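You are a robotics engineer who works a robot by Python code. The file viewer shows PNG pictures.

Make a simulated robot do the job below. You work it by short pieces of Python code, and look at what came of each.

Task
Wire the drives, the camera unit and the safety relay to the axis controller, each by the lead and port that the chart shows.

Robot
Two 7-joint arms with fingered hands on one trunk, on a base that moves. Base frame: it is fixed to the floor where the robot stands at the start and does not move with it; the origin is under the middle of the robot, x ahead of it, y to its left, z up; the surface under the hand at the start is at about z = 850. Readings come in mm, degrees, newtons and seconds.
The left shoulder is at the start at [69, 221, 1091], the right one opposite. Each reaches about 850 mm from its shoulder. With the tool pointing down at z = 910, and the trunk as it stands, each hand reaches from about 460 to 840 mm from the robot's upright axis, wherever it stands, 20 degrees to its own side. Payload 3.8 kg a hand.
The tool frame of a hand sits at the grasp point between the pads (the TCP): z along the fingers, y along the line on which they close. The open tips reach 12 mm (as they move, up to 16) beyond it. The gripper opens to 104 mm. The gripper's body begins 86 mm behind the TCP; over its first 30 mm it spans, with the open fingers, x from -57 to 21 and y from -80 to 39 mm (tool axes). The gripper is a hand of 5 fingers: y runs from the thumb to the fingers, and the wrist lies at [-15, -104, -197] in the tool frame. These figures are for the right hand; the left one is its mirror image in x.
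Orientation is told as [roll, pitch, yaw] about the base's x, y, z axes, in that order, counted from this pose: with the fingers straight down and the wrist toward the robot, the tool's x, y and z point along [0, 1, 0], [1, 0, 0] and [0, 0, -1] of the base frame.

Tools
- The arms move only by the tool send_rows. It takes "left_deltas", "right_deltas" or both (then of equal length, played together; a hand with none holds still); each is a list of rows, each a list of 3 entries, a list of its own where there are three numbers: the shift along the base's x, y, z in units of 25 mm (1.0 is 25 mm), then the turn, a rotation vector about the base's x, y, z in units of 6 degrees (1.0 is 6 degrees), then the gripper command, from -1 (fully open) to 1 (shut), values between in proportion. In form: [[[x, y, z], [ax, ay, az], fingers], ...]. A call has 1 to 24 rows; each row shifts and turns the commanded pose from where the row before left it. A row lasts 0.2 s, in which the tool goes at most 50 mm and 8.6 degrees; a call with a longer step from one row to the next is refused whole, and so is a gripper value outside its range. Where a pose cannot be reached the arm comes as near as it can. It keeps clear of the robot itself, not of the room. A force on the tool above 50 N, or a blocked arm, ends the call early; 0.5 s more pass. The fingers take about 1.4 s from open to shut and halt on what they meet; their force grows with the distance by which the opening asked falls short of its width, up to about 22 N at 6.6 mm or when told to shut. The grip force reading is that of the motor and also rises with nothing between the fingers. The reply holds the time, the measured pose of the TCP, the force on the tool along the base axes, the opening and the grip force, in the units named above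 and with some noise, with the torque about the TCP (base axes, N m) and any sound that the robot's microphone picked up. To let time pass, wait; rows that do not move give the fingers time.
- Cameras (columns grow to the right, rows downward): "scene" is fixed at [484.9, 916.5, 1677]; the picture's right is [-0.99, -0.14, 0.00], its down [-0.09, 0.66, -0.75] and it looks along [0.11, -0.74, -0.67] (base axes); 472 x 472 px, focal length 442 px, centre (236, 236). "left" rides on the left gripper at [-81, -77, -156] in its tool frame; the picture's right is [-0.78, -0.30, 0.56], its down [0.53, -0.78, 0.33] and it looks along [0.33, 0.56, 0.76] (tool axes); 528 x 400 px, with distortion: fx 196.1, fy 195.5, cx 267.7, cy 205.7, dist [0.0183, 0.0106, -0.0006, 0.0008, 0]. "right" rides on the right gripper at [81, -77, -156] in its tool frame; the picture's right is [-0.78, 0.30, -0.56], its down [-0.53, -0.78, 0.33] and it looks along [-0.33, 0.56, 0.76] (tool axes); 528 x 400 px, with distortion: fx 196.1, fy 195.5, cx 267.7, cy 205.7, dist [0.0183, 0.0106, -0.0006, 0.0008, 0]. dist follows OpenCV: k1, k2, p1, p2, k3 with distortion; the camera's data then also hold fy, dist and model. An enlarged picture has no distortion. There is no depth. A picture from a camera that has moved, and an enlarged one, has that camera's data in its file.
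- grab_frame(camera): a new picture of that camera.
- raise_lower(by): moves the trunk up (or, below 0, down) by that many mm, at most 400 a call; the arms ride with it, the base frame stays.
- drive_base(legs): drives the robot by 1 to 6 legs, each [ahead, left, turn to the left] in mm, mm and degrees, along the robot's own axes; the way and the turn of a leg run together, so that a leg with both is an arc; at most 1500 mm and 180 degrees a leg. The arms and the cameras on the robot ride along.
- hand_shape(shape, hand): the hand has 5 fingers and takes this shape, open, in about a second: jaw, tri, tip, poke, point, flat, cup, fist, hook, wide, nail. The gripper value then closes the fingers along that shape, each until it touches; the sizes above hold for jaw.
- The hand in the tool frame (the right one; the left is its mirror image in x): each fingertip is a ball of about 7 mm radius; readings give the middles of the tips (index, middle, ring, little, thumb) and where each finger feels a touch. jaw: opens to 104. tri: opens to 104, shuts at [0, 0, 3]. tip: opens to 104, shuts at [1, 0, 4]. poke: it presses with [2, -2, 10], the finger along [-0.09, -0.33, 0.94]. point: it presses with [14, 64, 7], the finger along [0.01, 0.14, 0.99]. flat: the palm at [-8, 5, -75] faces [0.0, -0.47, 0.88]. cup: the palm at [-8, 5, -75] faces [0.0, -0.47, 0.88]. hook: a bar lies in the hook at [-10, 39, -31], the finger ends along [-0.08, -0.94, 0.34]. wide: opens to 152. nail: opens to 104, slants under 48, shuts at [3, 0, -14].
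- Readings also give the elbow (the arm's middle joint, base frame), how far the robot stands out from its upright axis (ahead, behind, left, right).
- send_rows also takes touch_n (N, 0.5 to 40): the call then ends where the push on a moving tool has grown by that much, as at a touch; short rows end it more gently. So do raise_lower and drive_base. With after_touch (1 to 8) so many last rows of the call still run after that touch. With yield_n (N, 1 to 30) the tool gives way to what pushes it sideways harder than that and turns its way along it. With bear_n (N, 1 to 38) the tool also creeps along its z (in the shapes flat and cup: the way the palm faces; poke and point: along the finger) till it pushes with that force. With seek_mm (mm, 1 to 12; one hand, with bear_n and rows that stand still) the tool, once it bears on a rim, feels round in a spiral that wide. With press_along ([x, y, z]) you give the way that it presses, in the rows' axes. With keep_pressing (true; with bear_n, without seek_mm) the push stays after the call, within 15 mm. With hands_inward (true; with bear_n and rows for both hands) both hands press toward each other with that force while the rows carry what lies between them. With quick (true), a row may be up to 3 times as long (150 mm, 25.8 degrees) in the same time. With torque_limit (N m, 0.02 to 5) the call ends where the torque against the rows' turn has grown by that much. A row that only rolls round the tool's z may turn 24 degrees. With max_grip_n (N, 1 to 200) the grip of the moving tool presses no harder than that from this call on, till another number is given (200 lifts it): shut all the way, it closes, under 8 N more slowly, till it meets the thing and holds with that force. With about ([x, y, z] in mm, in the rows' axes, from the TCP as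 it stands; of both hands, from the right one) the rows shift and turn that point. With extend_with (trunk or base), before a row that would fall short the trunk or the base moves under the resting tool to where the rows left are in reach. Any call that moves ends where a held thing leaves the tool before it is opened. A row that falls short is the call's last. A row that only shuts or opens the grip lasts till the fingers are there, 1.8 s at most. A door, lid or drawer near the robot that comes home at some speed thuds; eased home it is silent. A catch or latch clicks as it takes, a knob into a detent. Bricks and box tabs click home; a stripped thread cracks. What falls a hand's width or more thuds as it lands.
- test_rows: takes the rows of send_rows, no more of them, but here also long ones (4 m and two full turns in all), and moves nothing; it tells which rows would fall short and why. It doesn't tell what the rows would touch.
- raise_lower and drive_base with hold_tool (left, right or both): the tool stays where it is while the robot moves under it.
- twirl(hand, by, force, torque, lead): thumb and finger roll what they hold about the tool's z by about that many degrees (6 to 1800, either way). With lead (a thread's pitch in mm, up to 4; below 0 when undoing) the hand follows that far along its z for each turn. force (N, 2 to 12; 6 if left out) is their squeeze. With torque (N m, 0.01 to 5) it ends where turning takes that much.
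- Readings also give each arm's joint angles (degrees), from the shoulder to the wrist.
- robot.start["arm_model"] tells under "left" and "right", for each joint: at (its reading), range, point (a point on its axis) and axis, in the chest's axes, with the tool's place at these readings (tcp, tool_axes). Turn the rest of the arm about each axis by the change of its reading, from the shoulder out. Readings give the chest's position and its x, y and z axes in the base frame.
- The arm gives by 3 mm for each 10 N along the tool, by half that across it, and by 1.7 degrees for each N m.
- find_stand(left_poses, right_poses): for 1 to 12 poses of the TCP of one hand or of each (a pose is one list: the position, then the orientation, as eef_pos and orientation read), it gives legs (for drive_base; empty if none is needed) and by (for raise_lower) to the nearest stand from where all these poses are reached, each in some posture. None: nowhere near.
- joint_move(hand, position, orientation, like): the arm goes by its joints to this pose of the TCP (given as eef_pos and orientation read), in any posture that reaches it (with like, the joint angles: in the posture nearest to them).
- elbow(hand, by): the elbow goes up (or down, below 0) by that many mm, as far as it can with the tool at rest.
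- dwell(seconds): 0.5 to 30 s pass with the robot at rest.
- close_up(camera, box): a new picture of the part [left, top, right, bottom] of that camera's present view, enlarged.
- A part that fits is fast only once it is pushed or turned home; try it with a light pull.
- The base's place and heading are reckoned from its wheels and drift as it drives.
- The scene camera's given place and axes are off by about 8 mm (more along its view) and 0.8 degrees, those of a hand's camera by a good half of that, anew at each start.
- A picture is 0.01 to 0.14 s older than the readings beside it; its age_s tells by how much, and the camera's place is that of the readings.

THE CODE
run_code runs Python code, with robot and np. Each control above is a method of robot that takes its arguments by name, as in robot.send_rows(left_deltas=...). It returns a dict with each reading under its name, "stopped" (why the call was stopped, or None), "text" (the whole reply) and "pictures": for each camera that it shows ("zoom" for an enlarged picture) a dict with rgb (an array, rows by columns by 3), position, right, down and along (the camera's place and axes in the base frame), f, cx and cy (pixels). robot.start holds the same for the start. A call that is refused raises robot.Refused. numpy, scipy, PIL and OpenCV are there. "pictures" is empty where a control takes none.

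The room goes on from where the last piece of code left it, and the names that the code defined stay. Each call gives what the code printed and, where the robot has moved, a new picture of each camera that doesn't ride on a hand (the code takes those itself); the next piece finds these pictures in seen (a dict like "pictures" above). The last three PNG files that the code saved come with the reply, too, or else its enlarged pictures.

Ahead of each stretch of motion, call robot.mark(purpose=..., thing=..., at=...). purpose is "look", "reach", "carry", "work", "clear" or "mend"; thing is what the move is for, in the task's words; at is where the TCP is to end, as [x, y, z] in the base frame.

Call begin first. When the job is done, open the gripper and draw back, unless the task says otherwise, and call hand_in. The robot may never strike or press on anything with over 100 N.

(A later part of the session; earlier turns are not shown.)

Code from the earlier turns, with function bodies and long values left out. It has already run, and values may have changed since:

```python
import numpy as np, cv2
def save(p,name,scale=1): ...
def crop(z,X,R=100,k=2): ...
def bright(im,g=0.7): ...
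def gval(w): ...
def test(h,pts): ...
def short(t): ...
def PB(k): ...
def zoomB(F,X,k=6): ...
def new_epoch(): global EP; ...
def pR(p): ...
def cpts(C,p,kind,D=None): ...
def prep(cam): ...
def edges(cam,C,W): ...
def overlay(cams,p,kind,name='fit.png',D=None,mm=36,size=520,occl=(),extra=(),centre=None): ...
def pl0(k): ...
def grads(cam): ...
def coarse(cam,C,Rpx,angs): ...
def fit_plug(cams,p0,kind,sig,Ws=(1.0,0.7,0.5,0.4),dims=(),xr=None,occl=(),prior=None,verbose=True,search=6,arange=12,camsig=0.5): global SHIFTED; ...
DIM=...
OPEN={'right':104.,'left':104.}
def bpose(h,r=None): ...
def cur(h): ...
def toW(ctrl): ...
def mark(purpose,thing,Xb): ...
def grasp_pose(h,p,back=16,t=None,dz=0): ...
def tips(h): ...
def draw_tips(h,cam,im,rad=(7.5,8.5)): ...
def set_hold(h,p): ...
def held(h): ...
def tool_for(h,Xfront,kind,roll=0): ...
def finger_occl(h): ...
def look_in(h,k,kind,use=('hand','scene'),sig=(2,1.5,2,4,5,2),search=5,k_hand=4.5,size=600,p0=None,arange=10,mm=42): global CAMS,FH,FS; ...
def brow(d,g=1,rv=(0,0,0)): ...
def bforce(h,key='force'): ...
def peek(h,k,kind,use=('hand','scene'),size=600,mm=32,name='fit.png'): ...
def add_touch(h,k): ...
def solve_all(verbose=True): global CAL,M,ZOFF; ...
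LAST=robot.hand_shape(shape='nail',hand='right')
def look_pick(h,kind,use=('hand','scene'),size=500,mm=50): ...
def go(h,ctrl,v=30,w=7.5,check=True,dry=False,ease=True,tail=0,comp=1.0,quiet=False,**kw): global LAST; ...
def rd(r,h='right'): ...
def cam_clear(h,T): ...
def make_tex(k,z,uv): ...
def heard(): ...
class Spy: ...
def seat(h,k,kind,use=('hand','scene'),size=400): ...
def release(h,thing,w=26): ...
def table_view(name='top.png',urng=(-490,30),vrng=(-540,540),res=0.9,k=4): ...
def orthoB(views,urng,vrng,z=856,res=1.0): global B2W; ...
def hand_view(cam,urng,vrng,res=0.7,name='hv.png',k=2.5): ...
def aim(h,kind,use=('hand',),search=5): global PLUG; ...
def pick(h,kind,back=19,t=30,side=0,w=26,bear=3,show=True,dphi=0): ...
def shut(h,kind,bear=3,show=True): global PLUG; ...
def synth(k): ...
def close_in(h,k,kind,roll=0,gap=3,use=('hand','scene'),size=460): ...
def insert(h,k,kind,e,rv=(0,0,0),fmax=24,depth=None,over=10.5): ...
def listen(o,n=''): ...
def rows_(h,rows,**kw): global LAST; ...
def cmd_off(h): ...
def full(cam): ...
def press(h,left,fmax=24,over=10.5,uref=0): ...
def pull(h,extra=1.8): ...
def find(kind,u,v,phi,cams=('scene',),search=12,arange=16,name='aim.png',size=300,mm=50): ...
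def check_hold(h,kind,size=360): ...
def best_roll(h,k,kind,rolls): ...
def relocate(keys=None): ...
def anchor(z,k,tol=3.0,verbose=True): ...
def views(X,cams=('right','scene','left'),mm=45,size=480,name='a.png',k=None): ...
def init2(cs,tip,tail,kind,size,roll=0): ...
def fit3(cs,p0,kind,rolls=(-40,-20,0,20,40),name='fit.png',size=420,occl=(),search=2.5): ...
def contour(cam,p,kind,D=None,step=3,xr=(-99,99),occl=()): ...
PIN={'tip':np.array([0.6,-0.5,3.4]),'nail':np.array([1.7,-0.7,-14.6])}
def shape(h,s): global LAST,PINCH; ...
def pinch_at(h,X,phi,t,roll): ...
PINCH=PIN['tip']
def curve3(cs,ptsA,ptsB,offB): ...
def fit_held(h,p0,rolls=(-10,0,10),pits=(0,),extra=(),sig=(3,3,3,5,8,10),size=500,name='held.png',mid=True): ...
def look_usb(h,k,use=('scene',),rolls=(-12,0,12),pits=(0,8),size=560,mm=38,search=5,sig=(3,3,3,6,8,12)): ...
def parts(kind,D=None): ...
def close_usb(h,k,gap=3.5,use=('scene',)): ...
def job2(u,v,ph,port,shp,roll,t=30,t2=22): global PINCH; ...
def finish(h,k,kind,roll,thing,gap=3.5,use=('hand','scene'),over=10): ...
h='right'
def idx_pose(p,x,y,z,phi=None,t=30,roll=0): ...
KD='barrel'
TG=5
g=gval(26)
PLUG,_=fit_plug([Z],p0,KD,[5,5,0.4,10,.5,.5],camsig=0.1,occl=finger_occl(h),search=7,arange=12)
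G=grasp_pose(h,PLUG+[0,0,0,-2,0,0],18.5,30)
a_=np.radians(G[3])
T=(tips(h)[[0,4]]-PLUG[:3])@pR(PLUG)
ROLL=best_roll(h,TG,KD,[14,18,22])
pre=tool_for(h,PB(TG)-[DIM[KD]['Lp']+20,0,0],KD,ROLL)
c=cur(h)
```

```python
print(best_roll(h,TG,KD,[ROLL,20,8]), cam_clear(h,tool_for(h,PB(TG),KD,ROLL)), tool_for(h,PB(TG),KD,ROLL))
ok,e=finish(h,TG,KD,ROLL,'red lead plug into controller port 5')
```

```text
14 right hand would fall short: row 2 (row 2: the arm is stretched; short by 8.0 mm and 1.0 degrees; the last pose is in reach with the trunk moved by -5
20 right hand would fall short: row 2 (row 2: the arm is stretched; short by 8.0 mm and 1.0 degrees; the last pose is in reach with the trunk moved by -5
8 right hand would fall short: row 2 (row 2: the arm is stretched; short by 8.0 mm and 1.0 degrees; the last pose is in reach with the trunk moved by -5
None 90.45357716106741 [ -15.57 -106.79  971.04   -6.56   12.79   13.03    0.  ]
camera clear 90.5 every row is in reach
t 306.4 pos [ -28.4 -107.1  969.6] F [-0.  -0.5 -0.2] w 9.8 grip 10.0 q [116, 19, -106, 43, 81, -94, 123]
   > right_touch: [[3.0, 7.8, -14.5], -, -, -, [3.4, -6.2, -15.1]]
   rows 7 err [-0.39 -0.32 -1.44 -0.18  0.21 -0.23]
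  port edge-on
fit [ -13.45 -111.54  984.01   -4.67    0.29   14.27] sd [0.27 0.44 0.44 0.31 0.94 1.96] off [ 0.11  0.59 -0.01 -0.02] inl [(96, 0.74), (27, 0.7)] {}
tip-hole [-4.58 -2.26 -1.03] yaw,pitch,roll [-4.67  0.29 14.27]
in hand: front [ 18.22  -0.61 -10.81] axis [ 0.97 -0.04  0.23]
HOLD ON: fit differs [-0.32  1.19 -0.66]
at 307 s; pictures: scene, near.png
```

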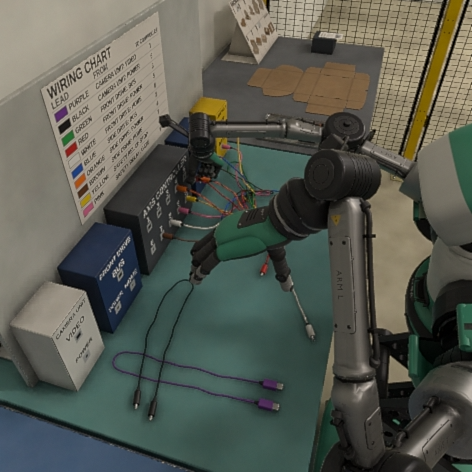

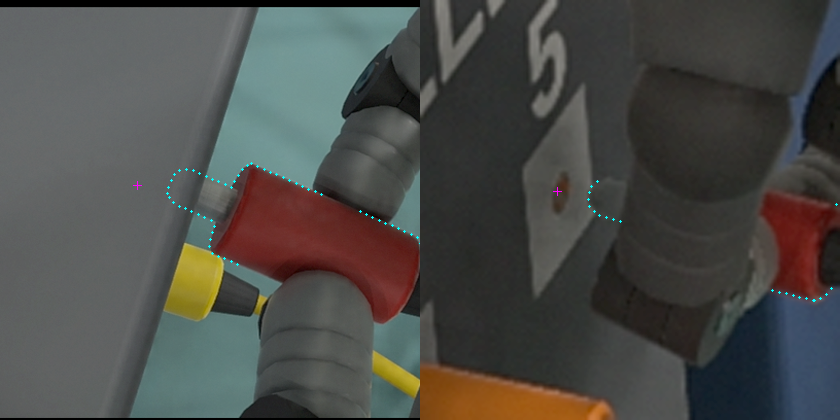

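```python
print(best_roll(h,TG,KD,[ROLL]), tool_for(h,PB(TG),KD,ROLL))
ok,e=finish(h,TG,KD,ROLL,'red lead plug into controller port 5')
```

```text
14 right hand would fall short: row 2 (row 2: the arm is stretched; short by 6.0 mm and 0.0 degrees; the last pose is in reach with the trunk moved by -5
None [ -15.29 -106.58  970.8    -2.15   12.67   13.68    0.  ]
camera clear 90.7 every row is in reach
t 307.5 pos [ -27.6 -105.4  970.3] F [-0.4  0.   0.1] w 9.8 grip 9.8 q [116, 21, -106, 45, 81, -93, 119]
   > right_touch: [[3.0, 8.4, -13.9], -, -, -, [4.6, -5.9, -14.5]]
   rows 4 err [ 0.04  1.21 -0.5  -0.29 -0.27  0.02]
  port edge-on
fit [ -12.65 -110.44  984.44   -0.88    0.53   15.06] sd [0.27 0.42 0.42 0.3  0.89 1.96] off [-0.01  0.5  -0.   -0.02] inl [(91, 0.74), (30, 0.67)] {}
tip-hole [-3.75 -0.58 -0.56] yaw,pitch,roll [-0.88  0.53 15.06]
in hand: front [ 18.02   0.96 -11.18] axis [ 0.98 -0.03  0.21]
t 309.1 pos [ -21.8 -106.   969.7] F [-4.2 -1.5 -1.5] w 9.9 grip 19.9 q [115, 19, -105, 40, 81, -92, 116]
   > right_touch: [[3.4, 7.6, -14.0], -, -, -, [3.1, -5.5, -16.4]]
   in by 2.1
   SOUND rows heard: snap
t 310.4 pos [  -9.8 -106.8  971.2] F [-17.4  -2.1  -1.5] w 10.1 grip 21.8 q [113, 13, -105, 28, 81, -91, 111]
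   > right_touch: [[3.8, 8.9, -13.8], -, -, -, [-0.6, -5.1, -17.1]]
   > heard: snap
   in by 14.1 [5.7, 12.7, -14.0] [0.2, -9.2, -17.6]
t 311.6 pos [ -14.1 -106.8  969.6] F [ 5.  -1.2 -0.5] w 9.5 grip 21.9 q [114, 17, -105, 36, 80, -92, 115]
   > right_touch: [[5.1, 9.3, -14.2], -, -, -, [2.0, -6.0, -16.2]]
   pull: L 10.6 moved -4.3 F [ 5.  -1.2 -0.5]
fit [  -0.19 -109.97  985.02   -1.16    2.59    0.04] sd [0.24 0.28 0.28 0.98 1.23 2.  ] off [ 0.39 -0.27 -0.    0.01] inl [(72, 0.26), (31, 0.87)] {}
   seat [-0.19  0.03 -0.07 -1.16  2.59  0.04]
OK
at 312 s; pictures: scene, near.png, fit.png
```

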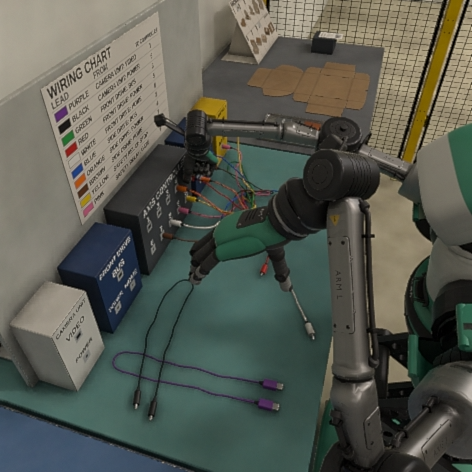

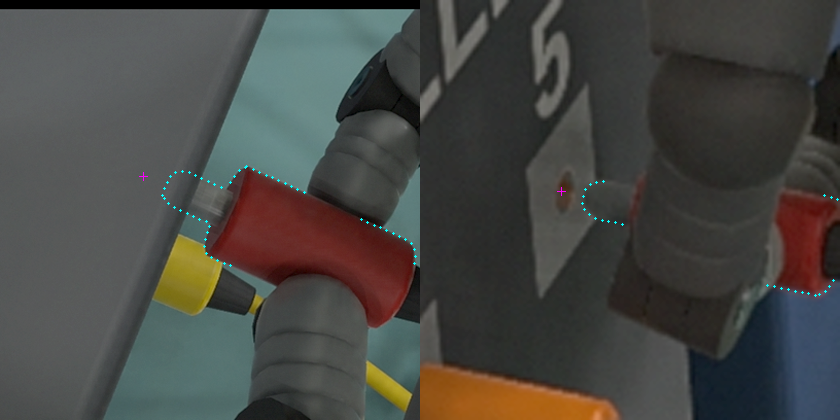

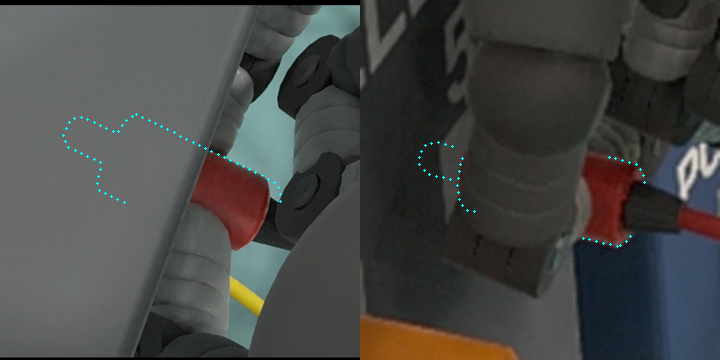

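```python
table_view(name='top.png',urng=(-480,20),vrng=(-420,300),res=0.6)
save(full('right')['rgb'],'r.png',2)
hand_view('right',(-450,0),(-450,50),res=0.6,k=3)
```

```text
at 312 s; pictures: top.png, r.png, hv.png
```

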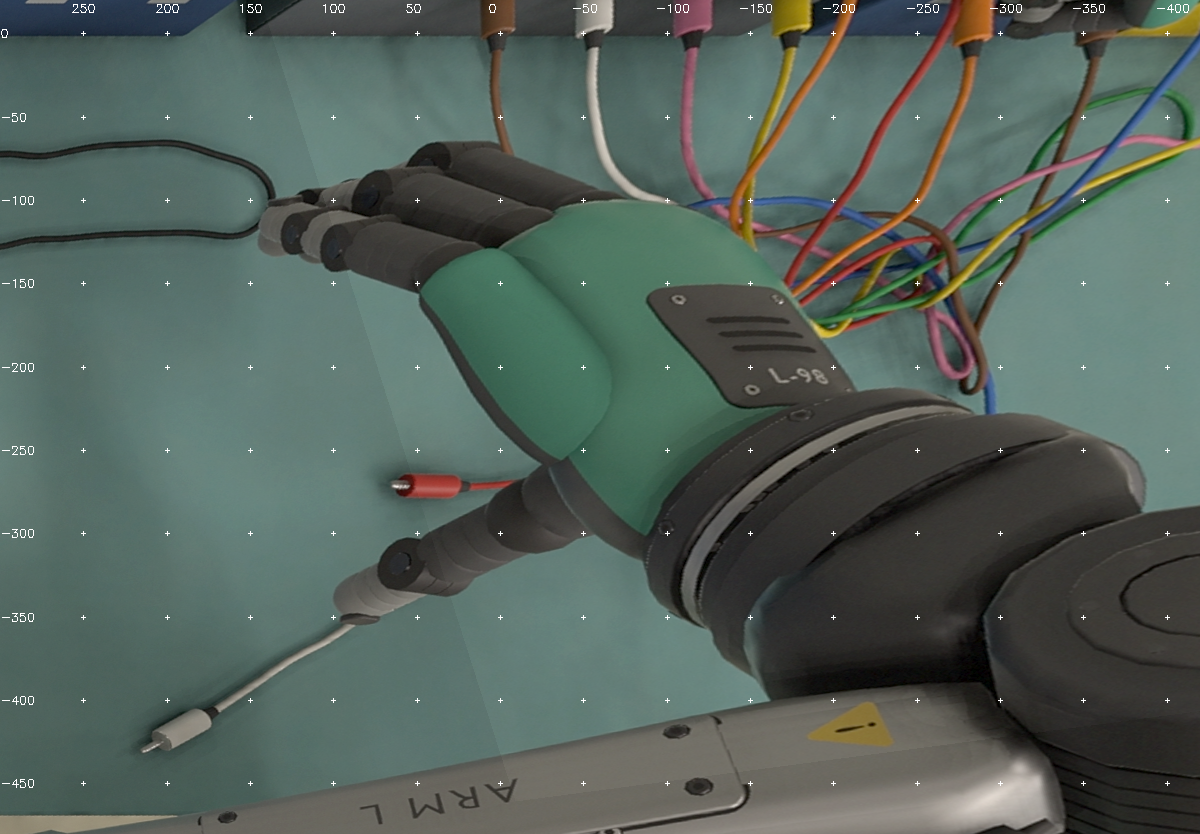

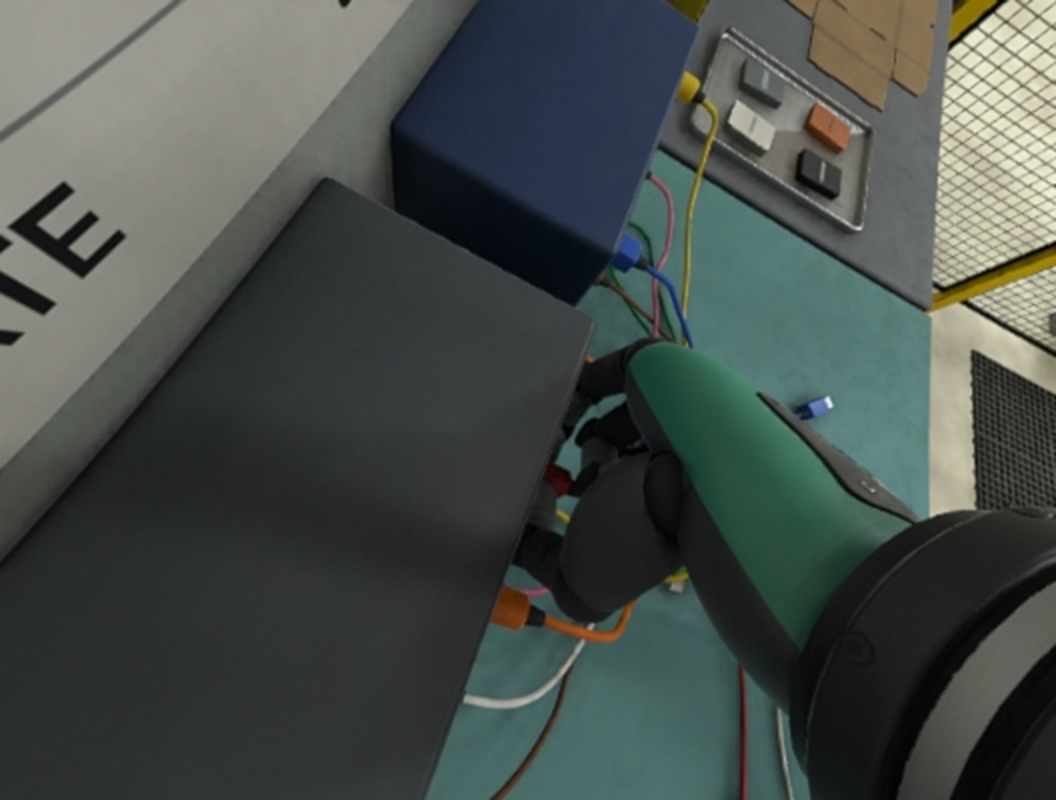

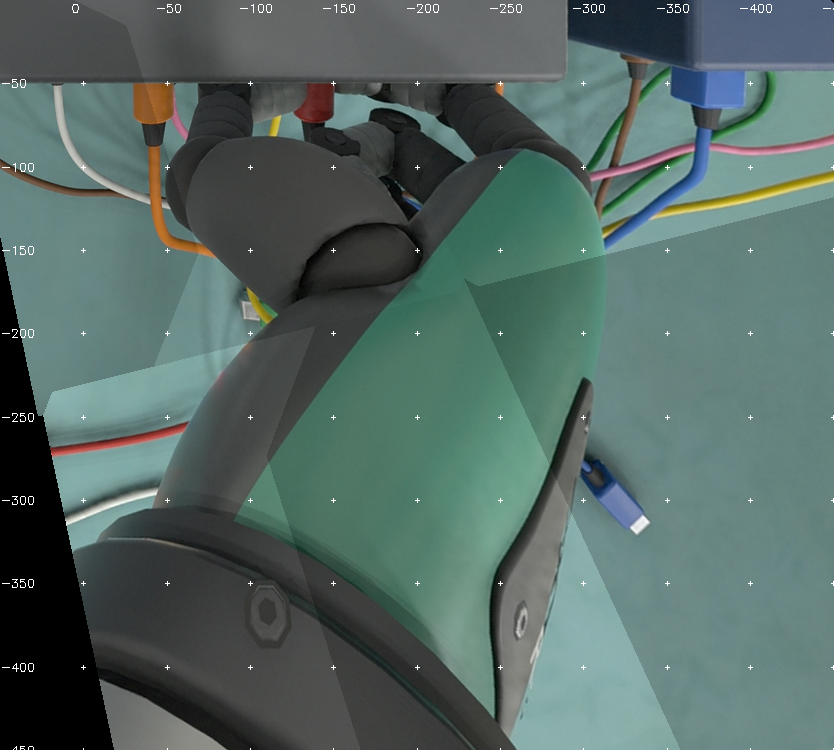

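```python
F=full('right'); Z=zoomB(F,[-298,-318,857],k=6); c_=crop(Z,[-298,-318,857],R=110,k=3); save(bright(c_['rgb']),'z.png')
```

```text
at 312 s; pictures: z.png
```

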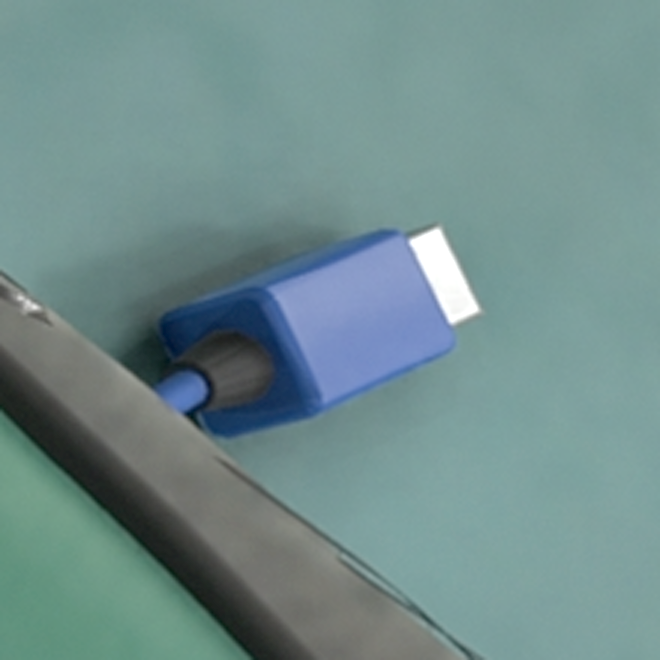

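```python
def backz(c,uv,z):
    d=c['along']+c['right']*(uv[0]-c['cx'])/c['f']+c['down']*(uv[1]-c['cy'])/c['f']; return c['position']+d*(z-c['position'][2])/d[2]
pts={'tl':(268,290),'tr':(315,412),'fl':(400,232),'fr':(455,342)}
for z in (862.5,866): print(z,{k:backz(c_,v,z)[:2].round(1) for k,v in pts.items()})
print('bottom rear', backz(c_,(160,322),850).round(1), backz(c_,(215,436),850).round(1))
res=[]
for ro in (0,20,-20,90):
    q=np.array([-303,-326,856.5 if ro!=90 else 858,217,0,ro]); p,_=fit_plug([Z],q,'usb',[8,8,0.7,12,6,12],camsig=0.1,search=8,arange=14,verbose=False)
    C=contour(SHIFTED[0],p,'usb',step=3); dd,w=edges(SHIFTED[0],C,4); print(ro,p,np.mean(w*(np.abs(dd)<1.2))); res.append(overlay(SHIFTED,p,'usb',size=330,name=None,mm=32))
save(np.hstack(res),'fit.png')
```

```text
862.5 {'tl': array([-282.6, -314.1]), 'tr': array([-291.1, -302.4]), 'fl': array([-300.1, -330.3]), 'fr': array([-309.6, -320.3])}
866 {'tl': array([-278.8, -311.2]), 'tr': array([-287.3, -299.6]), 'fl': array([-296.1, -327.2]), 'fr': array([-305.5, -317.3])}
bottom rear [-281.5 -313.   850. ] [-291.3 -302.6  850. ]
0 [-305.89 -325.76  856.29  221.92   -2.32   -1.95] 0.6928265
20 [-305.11 -325.13  856.31  221.9    -3.75   -2.45] 0.61584014
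-20 [-304.73 -324.05  856.42  220.74   -0.82  -10.33] 0.54753137
90 [-301.94 -322.19  857.97  217.54   -2.88   88.32] 0.49030837
at 312 s; pictures: fit.png
```

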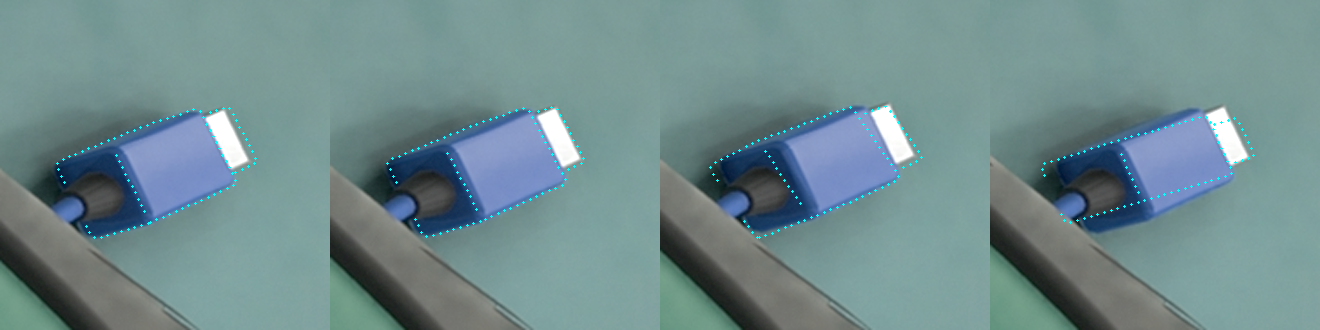

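```python
BL=np.array([-305.5,-325.5,856.4,222,0,0])
print([j['range'] for j in robot.start['arm_model']['right']['joints']] if 'joints' in robot.start['arm_model']['right'] else robot.start['arm_model']['right'])
P_=PINCH; PINCH=PIN['tip']
for t in (10,20,30):
  for ph in (222,200,180,160):
    G=grasp_pose(h,np.r_[BL[:3],ph,0,0],18,t)
    poses=[[-100,-130,1010,10,20,5,0]]+[np.r_[-100+(G[0]+100)*s,-130+(G[1]+130)*s,1010+(G[2]+60-1010)*s,10+(ph-10)*s,t,0,0] for s in (0.2,0.4,0.6,0.8,1)]+[np.r_[G,0]]
    print(t,ph,short(test(h,toW(poses)))[:330])
PINCH=P_
```

```text
{'at': [117.58, 41.46, -53.54, 107.38, 80.32, -115.17, 58.64], 'range': [[-66.0, 170.0], [-23.0, 147.0], [-147.0, 147.0], [2.0, 144.0], [-164.0, 164.0], [-115.0, 115.0], [-172.0, 172.0]], 'point': [[39.7, -152.1, 0.2], [39.7, -221.1, 0.2], [97.8, -279.2, 30.6], [239.4, -396.7, 124.4], [258.8, -328.9, 207.7], [256.4, -156.6, 349.2], [297.8, -156.6, 313.0]], 'axis': [[0.0, -1.0, 0.0], [0.4633, 0.0, -0.8862], [0.6641, -0.6622, 0.3471], [-0.7213, -0.4454, 0.5304], [-0.0107, 0.7729, 0.6345], [0.5614, -0.5204, 0.6434], [0.7535, -0.0001, -0.6575]], 'slides': [False, False, False, False, False, False, False], 'tcp': [399.2, -141.6, 177.7], 'tool_axes': [[0.0, 1.0, -0.0001], [0.9785, 0.0, 0.206], [0.206, -0.0001, -0.9785]]}
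10 222 every row is in reach
10 200 every row is in reach
10 180 every row is in reach
10 160 every row is in reach
20 222 every row is in reach
20 200 every row is in reach
20 180 every row is in reach
20 160 every row is in reach
30 222 right hand would fall short: row 6, 7 (row 6: joint 3, 5, 6 at its end (1 is at the shoulder); short by 54.0 mm and 43.0 degrees; another posture of the arm reaches the last pose; with extend_with the robot looks for a place from which the rows are in reach)
30 200 right hand would fall short: row 6, 7 (row 6: joint 3, 5, 6 at its end (1 is at the shoulder); short by 35.0 mm and 23.0 degrees; another posture of the arm reaches the last pose; with extend_with the robot looks for a place from which the rows are in reach)
30 180 right hand would fall short: row 6, 7 (row 6: joint 3, 5, 6 at its end (1 is at the shoulder); short by 9.0 mm and 5.0 degrees; another posture of the arm reaches the last pose; with extend_with the robot looks for a place from which the rows are in reach)
30 160 every row is in reach
at 312 s; pictures: scene
```

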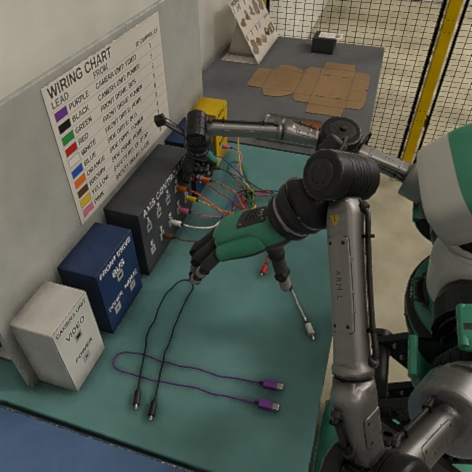

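```python
P_=PINCH; PINCH=PIN['tip']
for t in (18,22,25,27):
    G=grasp_pose(h,BL,18,t); ph=222
    E=pinch_at(h,PB(2)+[-18+14,0,0],0,t,0)
    out=[[-100,-130,1010,10,20,5,0]]+[np.r_[-100+(G[0]+100)*s,-130+(G[1]+130)*s,1010+(G[2]+60-1010)*s,10+(ph-10)*s,t,0,0] for s in (0.2,0.4,0.6,0.8,1)]+[np.r_[G,0]]
    back=[np.r_[G+[0,0,50,0,0,0],0]]+[np.r_[G[0]+(-130-G[0])*s,G[1]+(55-G[1])*s,G[2]+80+(1020-G[2]-80)*min(1,2*s),ph*(1-s),t,0,0] for s in (0.2,0.4,0.6,0.8,1)]+[np.r_[E-[50,0,0,0,0,0],0],np.r_[E,0]]
    r=test(h,toW(out+back)); print(t,short(r)[:400], cam_clear(h,E-[10,0,0,0,0,0]))
PINCH=P_
print(r if not isinstance(r,dict) else r['text'])
```

```text
18 right hand would fall short: row 15 (row 15: the arm is stretched; short by 16.0 mm and 0.0 degrees; the last pose is in reach with the trunk moved by -100.0 mm; with extend_with the robot looks for a place from which the rows are in reach) 95.25389437909075
22 every row is in reach 97.7851232664018
25 right hand would fall short: row 6 (row 6: joint 3, 6 at its end (1 is at the shoulder); short by 30.0 mm and 23.0 degrees; another posture of the arm reaches the last pose; with extend_with the robot looks for a place from which the rows are in reach) 99.1574914723335
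27 right hand would fall short: row 6, 7, 8, 9 (row 6: joint 3, 6 at its end (1 is at the shoulder); short by 43.0 mm and 33.0 degrees; another posture of the arm reaches the last pose; with extend_with the robot looks for a place from which the rows are in reach 99.8196972120329
right hand would fall short: row 6, 7, 8, 9 (row 6: joint 3, 6 at its end (1 is at the shoulder); short by 43.0 mm and 33.0 degrees; another posture of the arm reaches the last pose; with extend_with the robot looks for a place from which the rows are in reach)
right fingertips at the last pose, as now bent (base frame): [[776.0, 92.0, 1003.0], [746.0, 112.0, 1035.0], [729.0, 116.0, 1035.0], [717.0, 120.0, 1034.0], [776.0, 114.0, 1004.0]]
at 312 s; pictures: scene
```

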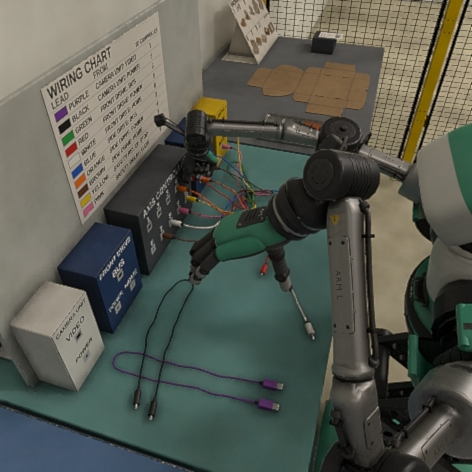

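```python
release(h,'red lead plug',w=22)
KD='usb'; TG=2; PLUG=BL.copy()
P_=PINCH; PINCH=PIN['tip']; G=grasp_pose(h,BL,18,20); PINCH=P_
c=cur(h); mark('reach','blue lead plug',G)
go(h,[np.r_[c[:3]+[-14,0,28],c[3:6],24],[-95,-125,1025,15,16,6,40],[-185,-195,1010,90,16,0,60],[-255,-270,965,165,16,0,80],np.r_[G[:2],G[2]+65,215,17,0,100],np.r_[G[:2],G[2]+42,G[3:6],104]],w=8)
print(LAST['right_elbow'])
shape(h,'tip')
F=full(h); save(F['rgb'],'r.png',2)
Z=zoomB(F,BL[:3]-pR(BL)[:,0]*10,k=4.5)
PLUG,_=fit_plug([Z],BL,'usb',[6,6,0.4,10,3,3],camsig=0.1,search=8,arange=12,occl=finger_occl(h)); overlay(SHIFTED,PLUG,'usb',size=500,mm=40,name='aim.png',occl=finger_occl(h))
```

```text
t 312.7 pos [ -15.1 -106.4  971.7] F [-0.6 -0.3  0.7] w 21.6 grip 0.0 q [114, 16, -104, 35, 80, -92, 114]
t 319.7 pos [-291.9 -311.1  901.6] F [-0.4  0.6 -0.2] w 96.8 grip 0.1 q [122, 52, -133, 55, 130, -116, -128]
   rows 31 err [-0.75  0.86  0.21 -0.44  0.2  -0.1 ]
[254.8, -150.1, 1144.9]
t 320.8 pos [-291.8 -311.   901.8] F [ 0.4 -0.3  0.1] w 96.5 grip 0.0 q [122, 52, -133, 55, 130, -116, -127]
fit [-306.25 -325.67  856.13  222.88   -2.67   -0.11] sd [0.12 0.13 0.29 0.24 0.66 0.39] off [-0.01  0.01] inl [(251, 0.77)] {}
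at 322 s; pictures: scene, r.png, aim.png
```

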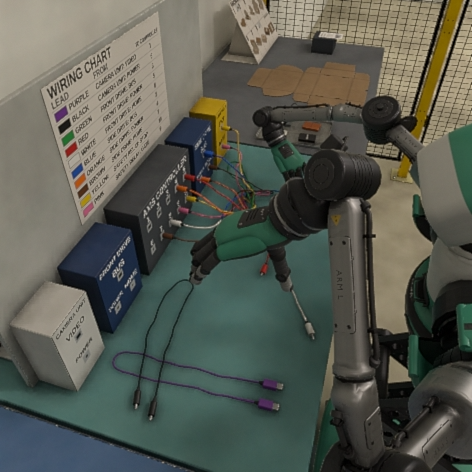

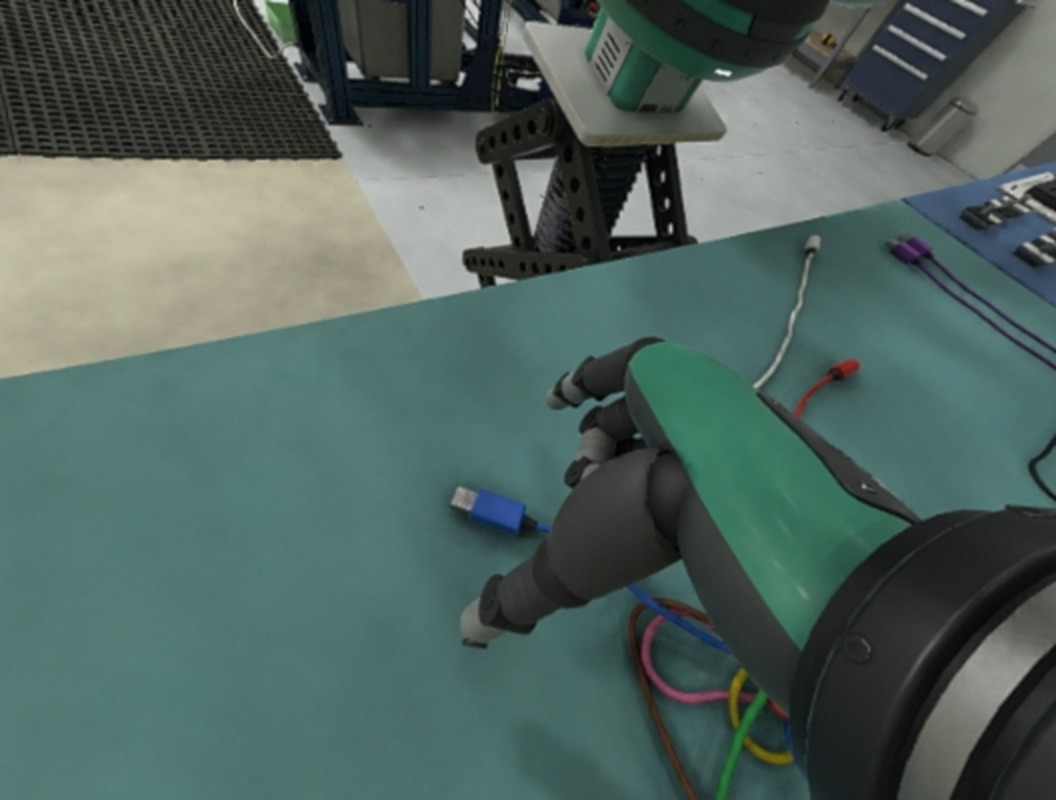

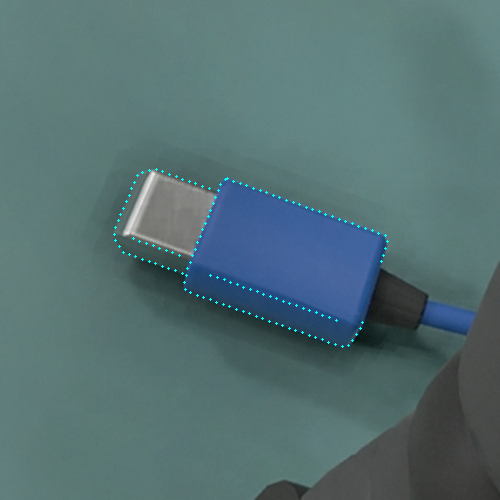

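```python
G=grasp_pose(h,PLUG,18,22); G[2]=G[2]+0.8
go(h,[np.r_[G[:2],G[2]+28,G[3],21,0,62],np.r_[G[:2],G[2]+16,G[3:6],36],np.r_[G[:2],G[2]+8,G[3:6],32]],v=9)
g=gval(32)
rows_(h,[brow([0,0,-2.0],g)]*6,touch_n=2.0); T=(tips(h)[[0,4]]-PLUG[:3])@pR(PLUG); print(T)
```

```text
t 325.8 pos [-292.4 -311.6  866.4] F [ 0.2 -0.1  0.7] w 35.4 grip 5.4 q [118, 51, -132, 54, 129, -113, -129]
   rows 6 err [-0.39  0.25 -1.46  0.08 -0.2  -0.1 ]
t 327.1 pos [-291.5 -310.3  863. ] F [-0.5  0.   0.1] w 32.1 grip 0.1 q [117, 50, -132, 54, 129, -113, -130]
   > right_touch: [[-4.3, 25.2, 10.6], -, -, -, [-4.8, -26.3, 11.1]]
   > stopped in row 4 (right hand): touch as t
[[-20.01 -23.52   2.4 ]
 [-19.48  23.18   4.  ]]
at 327 s; pictures: scene
```

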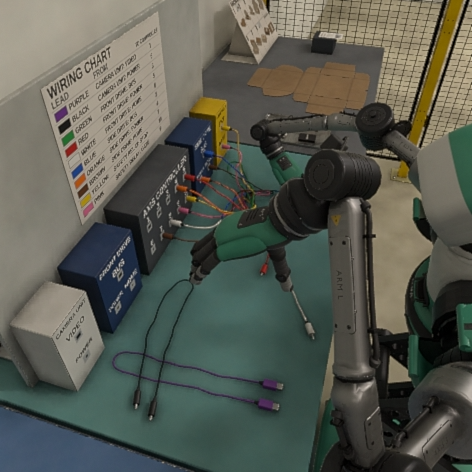

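```python
rows_(h,[brow([-0.7,-0.7,-0.5],gval(22))]+[[[0,0,0],[0,0,0],1]]*2,bear_n=2.5,press_along=[0,0,-1]); OPEN[h]=0
p=fit_held(h,PLUG,rolls=(0,),sig=(3,3,1.5,5,5,6))
```

```text
t 329.1 pos [-291.7 -311.1  860.4] F [ 0.9 -0.1  2.2] w 19.0 grip 22.3 q [116, 50, -132, 54, 128, -113, -130]
   > right_mean force: [0.07, 0.06, 3.28]
   > right_touch: [[0.2, 8.5, 1.4], -, -, -, [0.3, -7.9, 2.2]]
  slide -0.6
held [-307.54 -325.61  856.85  224.28   -1.94    5.64] 0.63 tips [-19.9 -11.4   3.3 -20.4  12.8   1.2]
in hand: front [18.6   0.19 11.27] axis [ 0.92 -0.02  0.4 ]
at 329 s; pictures: scene, held.png
```

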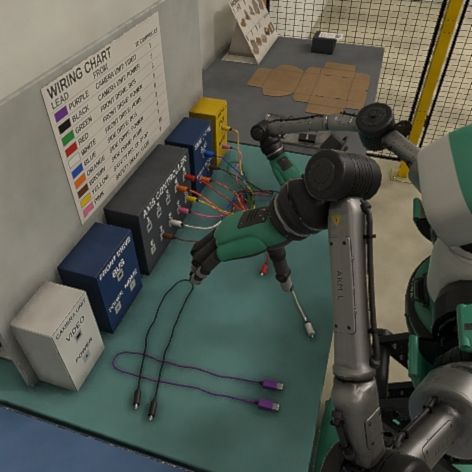

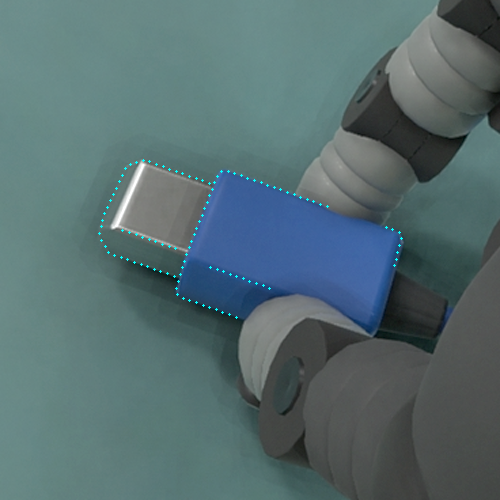

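```python
pre=tool_for(h,PB(TG)-[DIM[KD]['Lp']+20,0,0],KD); pre[5]=0; print(pre)
mark('carry','blue lead plug to controller port 2',pre)
c=cur(h)
go(h,[np.r_[c[:3]+[0,2,35],c[3]-2,20,0,0],[-290,-280,945,190,17,0,0],[-275,-190,990,125,18,0,0],[-225,-90,1015,60,20,0,0],[-165,-20,1020,20,22,0,0]],w=8)
print(bforce(h))
if np.linalg.norm(bforce(h))<3:
    go(h,[[-115,35,1012,5,23,0,0],np.r_[pre[:3]+[-30,0,6],pre[3:6],0],pre],v=16,tail=1,touch_n=5)
    if not LAST['stopped']: p,e=look_usb(h,TG)
```

```text
[-54.46  55.96 987.83  -1.33  23.87   0.     0.  ]
t 335.8 pos [-165.7  -19.9 1018.4] F [-0.1 -0.5  0. ] w 18.7 grip 22.6 q [136, 38, -112, 107, 75, -95, 140]
   > right_touch: [[1.4, 8.7, 3.2], -, -, -, [-0.7, -6.9, 1.1]]
   rows 28 err [-0.72  0.05 -1.6   0.36 -0.1  -0.1 ]
[-0.11 -0.53  0.  ]
t 342.0 pos [-54.9  58.  986.3] F [ 0.2 -0.9  0.8] w 18.6 grip 21.8 q [122, 3, -114, 55, 78, -99, 145]
   > right_touch: [[0.7, 8.3, 1.7], -, -, -, [0.9, -8.7, 1.3]]
   rows 12 err [-0.47  2.02 -1.53 -0.01  0.13  0.2 ]
  anchor right [ 0.24 -0.53] mm, score 0.86
tip-hole [-24.26   2.5   -2.58] yaw,pitch,roll [1.28 0.49 1.76] [0.74 0.54]
in hand: front [14.65  0.36 10.8 ] axis [ 0.92 -0.05  0.4 ]
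tips [-16.3 -11.1   3.7 -16.   13.7   3.8]
at 342 s; pictures: scene, fit.png
```

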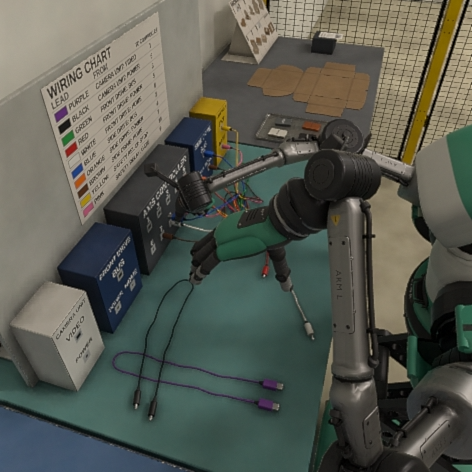

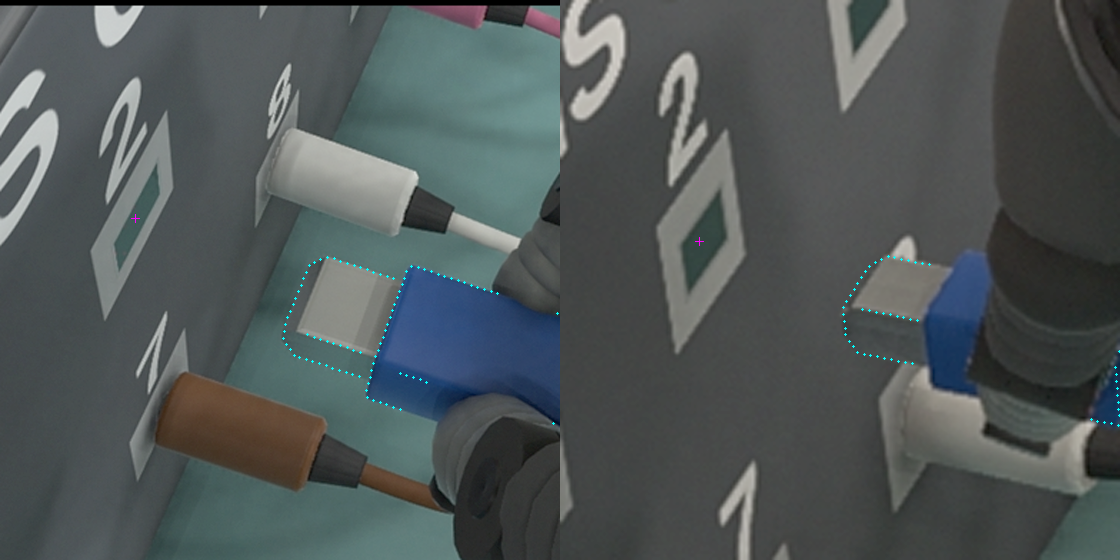

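```python
ok,e=finish(h,TG,KD,0,'blue lead plug into controller port 2')
```

```text
camera clear 97.1 right hand would fall short: row 2 (row 2: the arm is stretched; short by 6.0 mm and 0.0 degrees; the last pose is in reach with the trunk moved by -50.0 mm; with extend_with the robot looks for a place from which the rows are in reach)
t 343.5 pos [-34.   56.9 987.4] F [-0.7 -0.7 -0.3] w 18.6 grip 22.5 q [119, -4, -114, 41, 77, -98, 138]
   > right_touch: [[1.4, 8.0, 1.7], -, -, -, [1.3, -7.7, 0.6]]
   rows 6 err [ 0.07  0.66 -1.71  0.08  0.11 -0.12]
  anchor right [ 0.58 -0.23] mm, score 0.76
tip-hole [-3.6   1.33 -0.47] yaw,pitch,roll [-0.28 -0.11 -0.02] [0.69 0.62]
in hand: front [14.96 -0.31  9.58] axis [ 0.92 -0.04  0.4 ]
tips [-16.1 -11.9   2.4 -15.9  12.9   2.5]
t 344.9 pos [-24.6  54.2 990.4] F [-4.3 -0.3 -0.9] w 18.6 grip 22.0 q [112, -6, -103, 33, 64, -100, 134]
   > right_touch: [[1.4, 7.6, 2.1], -, -, -, [-0.7, -7.4, 0.7]]
   in by 5.8
   SOUND rows heard: snap
t 346.5 pos [-15.   54.3 989.3] F [-9.3 -2.2  0.3] w 17.8 grip 21.8 q [109, -19, -101, 6, 59, -95, 122]
   > right_touch: [[0.8, 8.1, 2.0], -, -, -, [-1.9, -8.0, 0.7]]
   > heard: snap
   in by 15.4 [1.5, 12.3, 1.4] [-2.6, -12.8, 0.6]
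t 347.6 pos [-17.5  55.  988.5] F [4. 1. 0.] w 17.7 grip 21.7 q [112, -8, -101, 29, 61, -100, 131]
   > right_touch: [[1.6, 6.6, 2.0], -, -, -, [1.6, -8.8, 2.4]]
   pull: L 7.3 moved -2.5 F [4. 1. 0.]
fit [ -0.59  55.05 984.91  -3.47   2.08   1.12] sd [0.22 0.21 0.24 0.33 0.63 0.88] off [-0.69 -0.54  0.01  0.03] inl [(90, 0.86), (48, 0.65)] {}
   seat [-0.59  0.05 -0.17 -3.47  2.08  1.12]
OK
at 348 s; pictures: scene, near.png, fit.png
```

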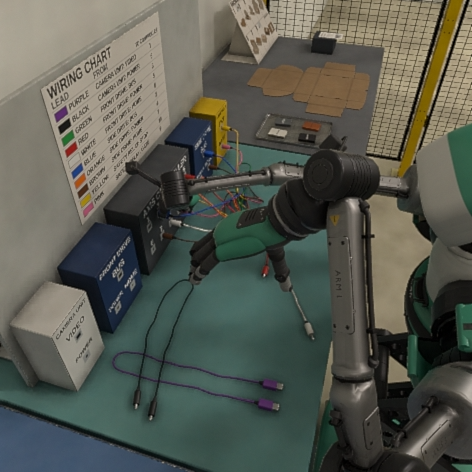

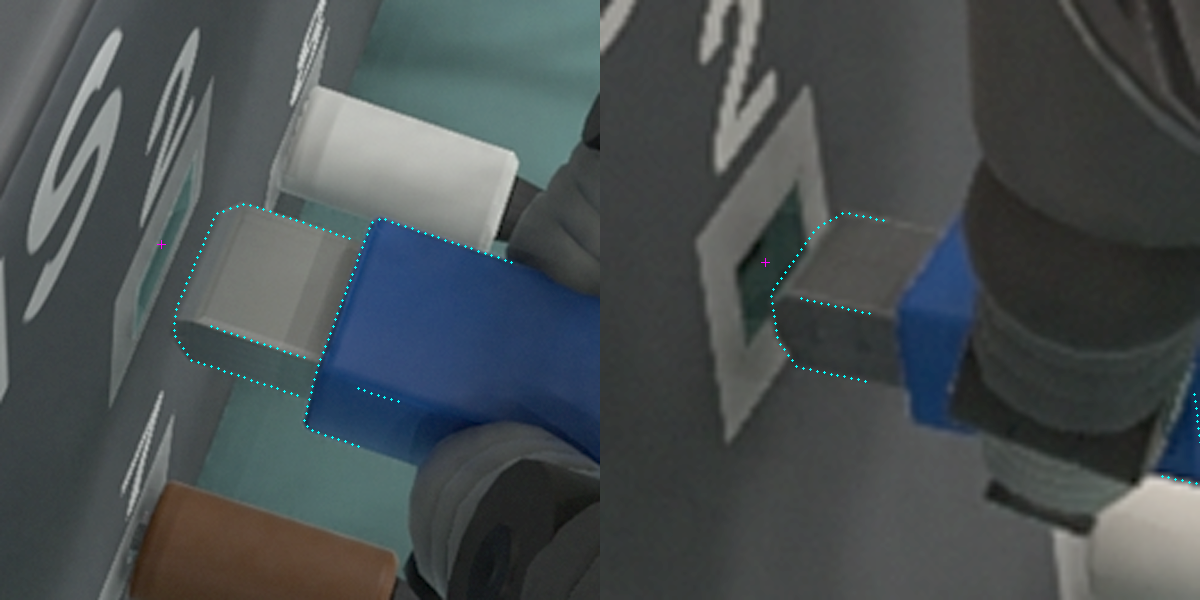

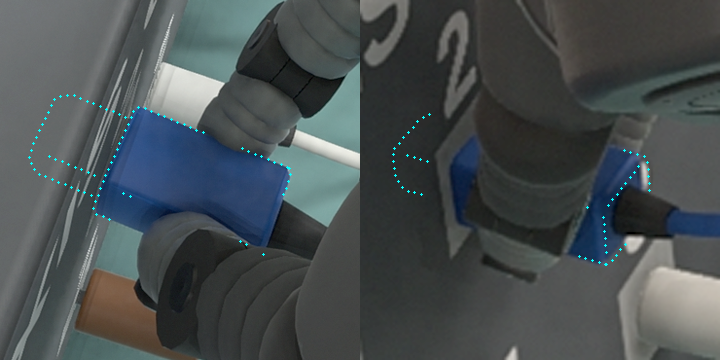

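```python
table_view(name='top.png',urng=(-480,20),vrng=(-420,300),res=0.6)
save(full('right')['rgb'],'r.png',2)
hand_view('right',(-350,0),(-400,50),res=0.45,k=3.5)
```

```text
at 348 s; pictures: top.png, r.png, hv.png
```

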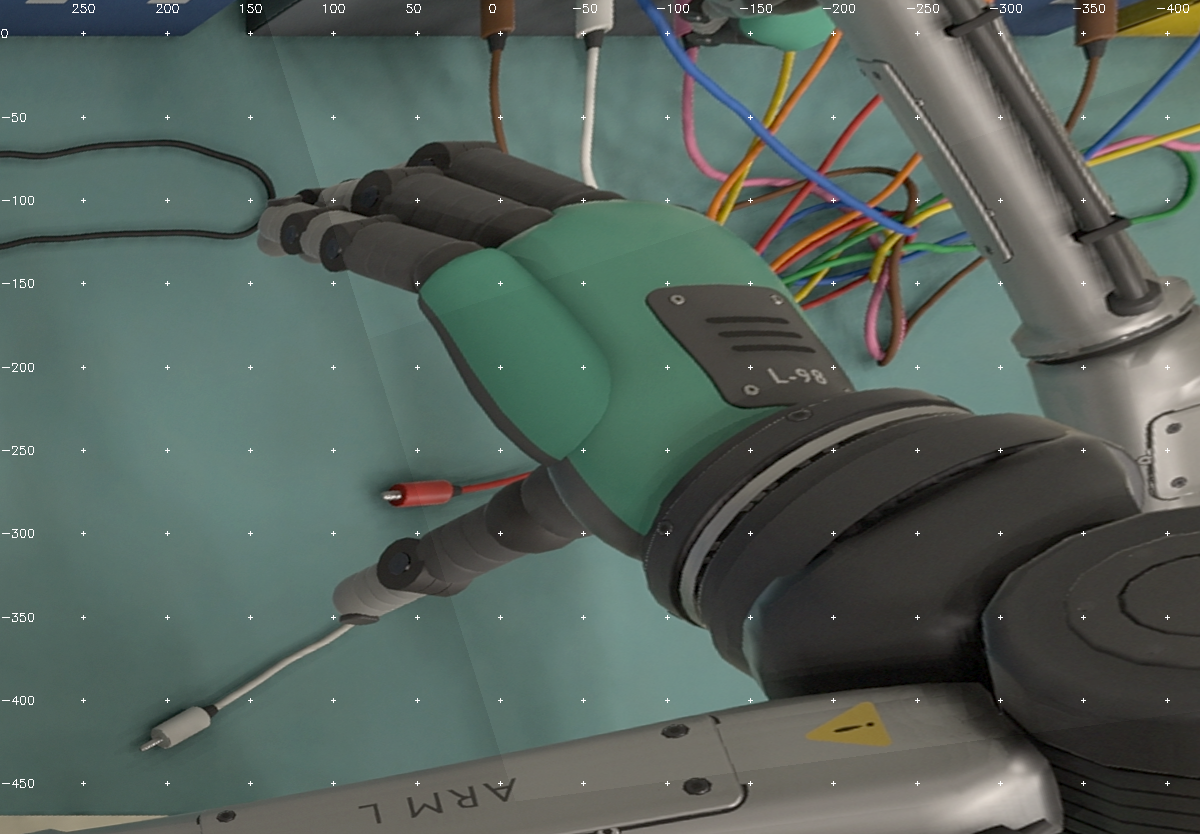

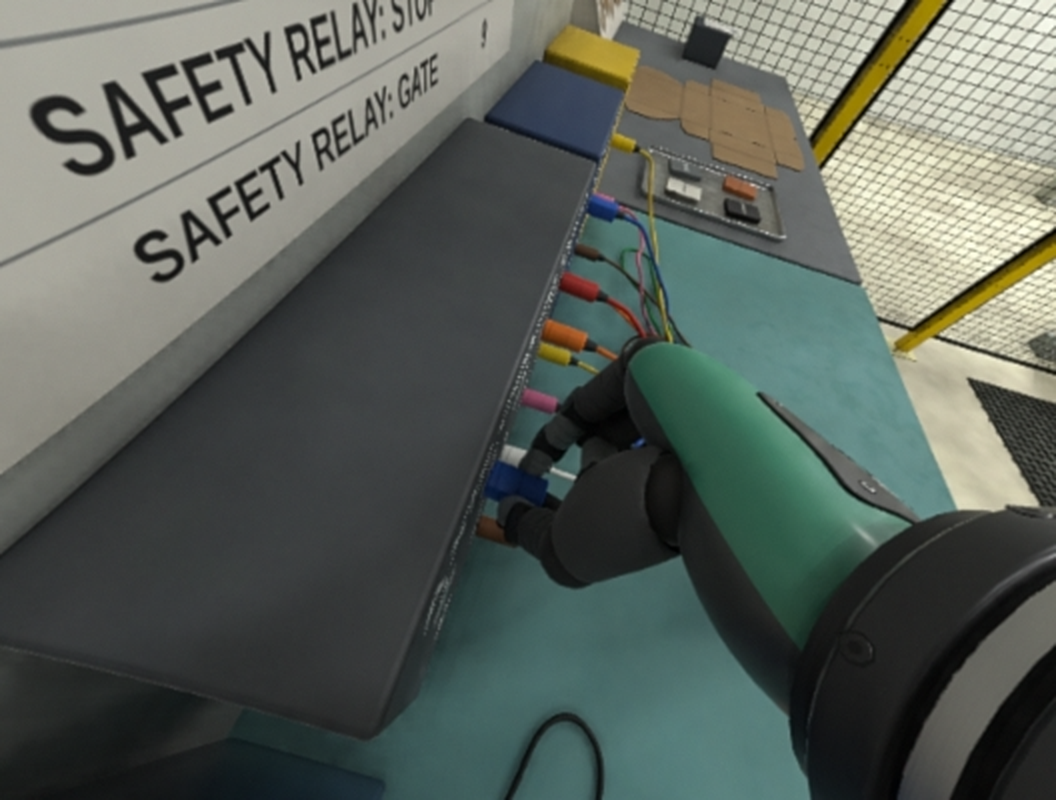

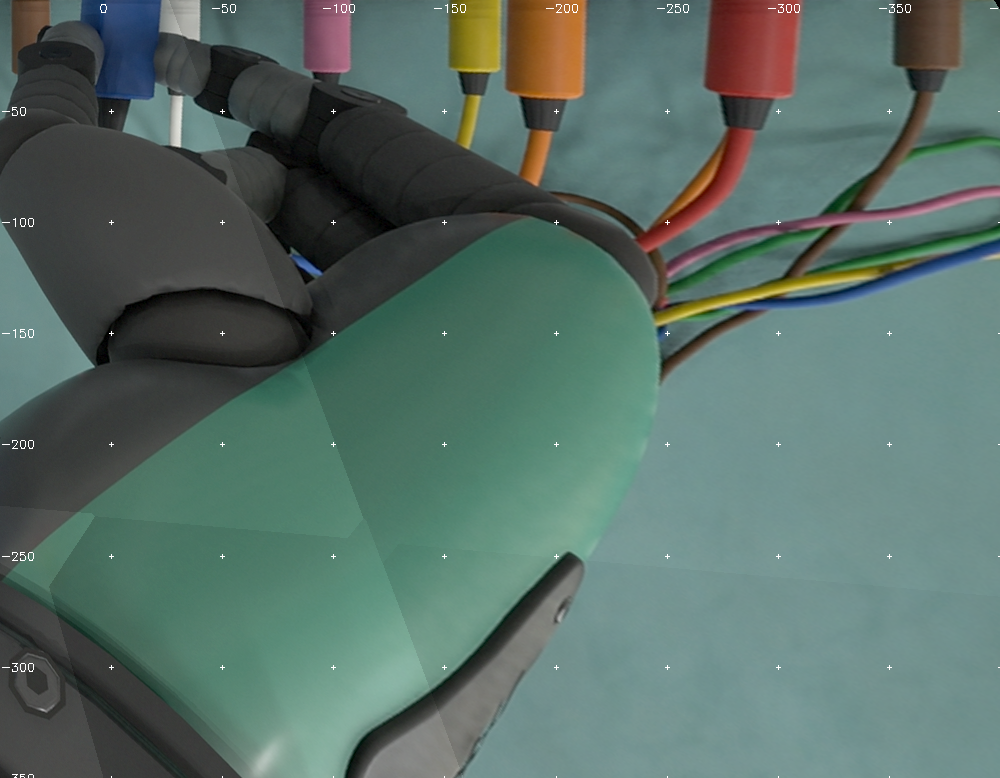

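```python
release(h,'blue lead plug',w=32)
KD='usb'; TG=3
c=cur(h); mark('reach','green lead plug',[-200,-110,865])
go(h,[np.r_[c[:3]+[-14,0,28],c[3:6],32],[-100,35,1040,15,23,0,32],[-190,-50,1015,70,22,0,32],[-212,-112,960,105,22,0,32]],tail=1)
F=full(h); save(F['rgb'],'r.png',2)
save(bright(zoomB(F,[-190,-100,860],k=3)['rgb']),'z.png',2)
hand_view('right',(-300,-50),(-230,50),res=0.3,k=4)
```

```text
t 348.7 pos [-19.1  52.5 988.4] F [-0.2  0.7 -0.1] w 30.9 grip 0.1 q [112, -8, -101, 27, 61, -100, 130]
t 352.5 pos [-212.  -111.8  957.7] F [-0.5  1.   0. ] w 32.7 grip 0.0 q [103, 80, -85, 108, 103, -55, 18]
   rows 18 err [ 0.03  0.17 -2.3  -0.24  0.1   0.  ]
at 353 s; pictures: scene, r.png, z.png, hv.png
```

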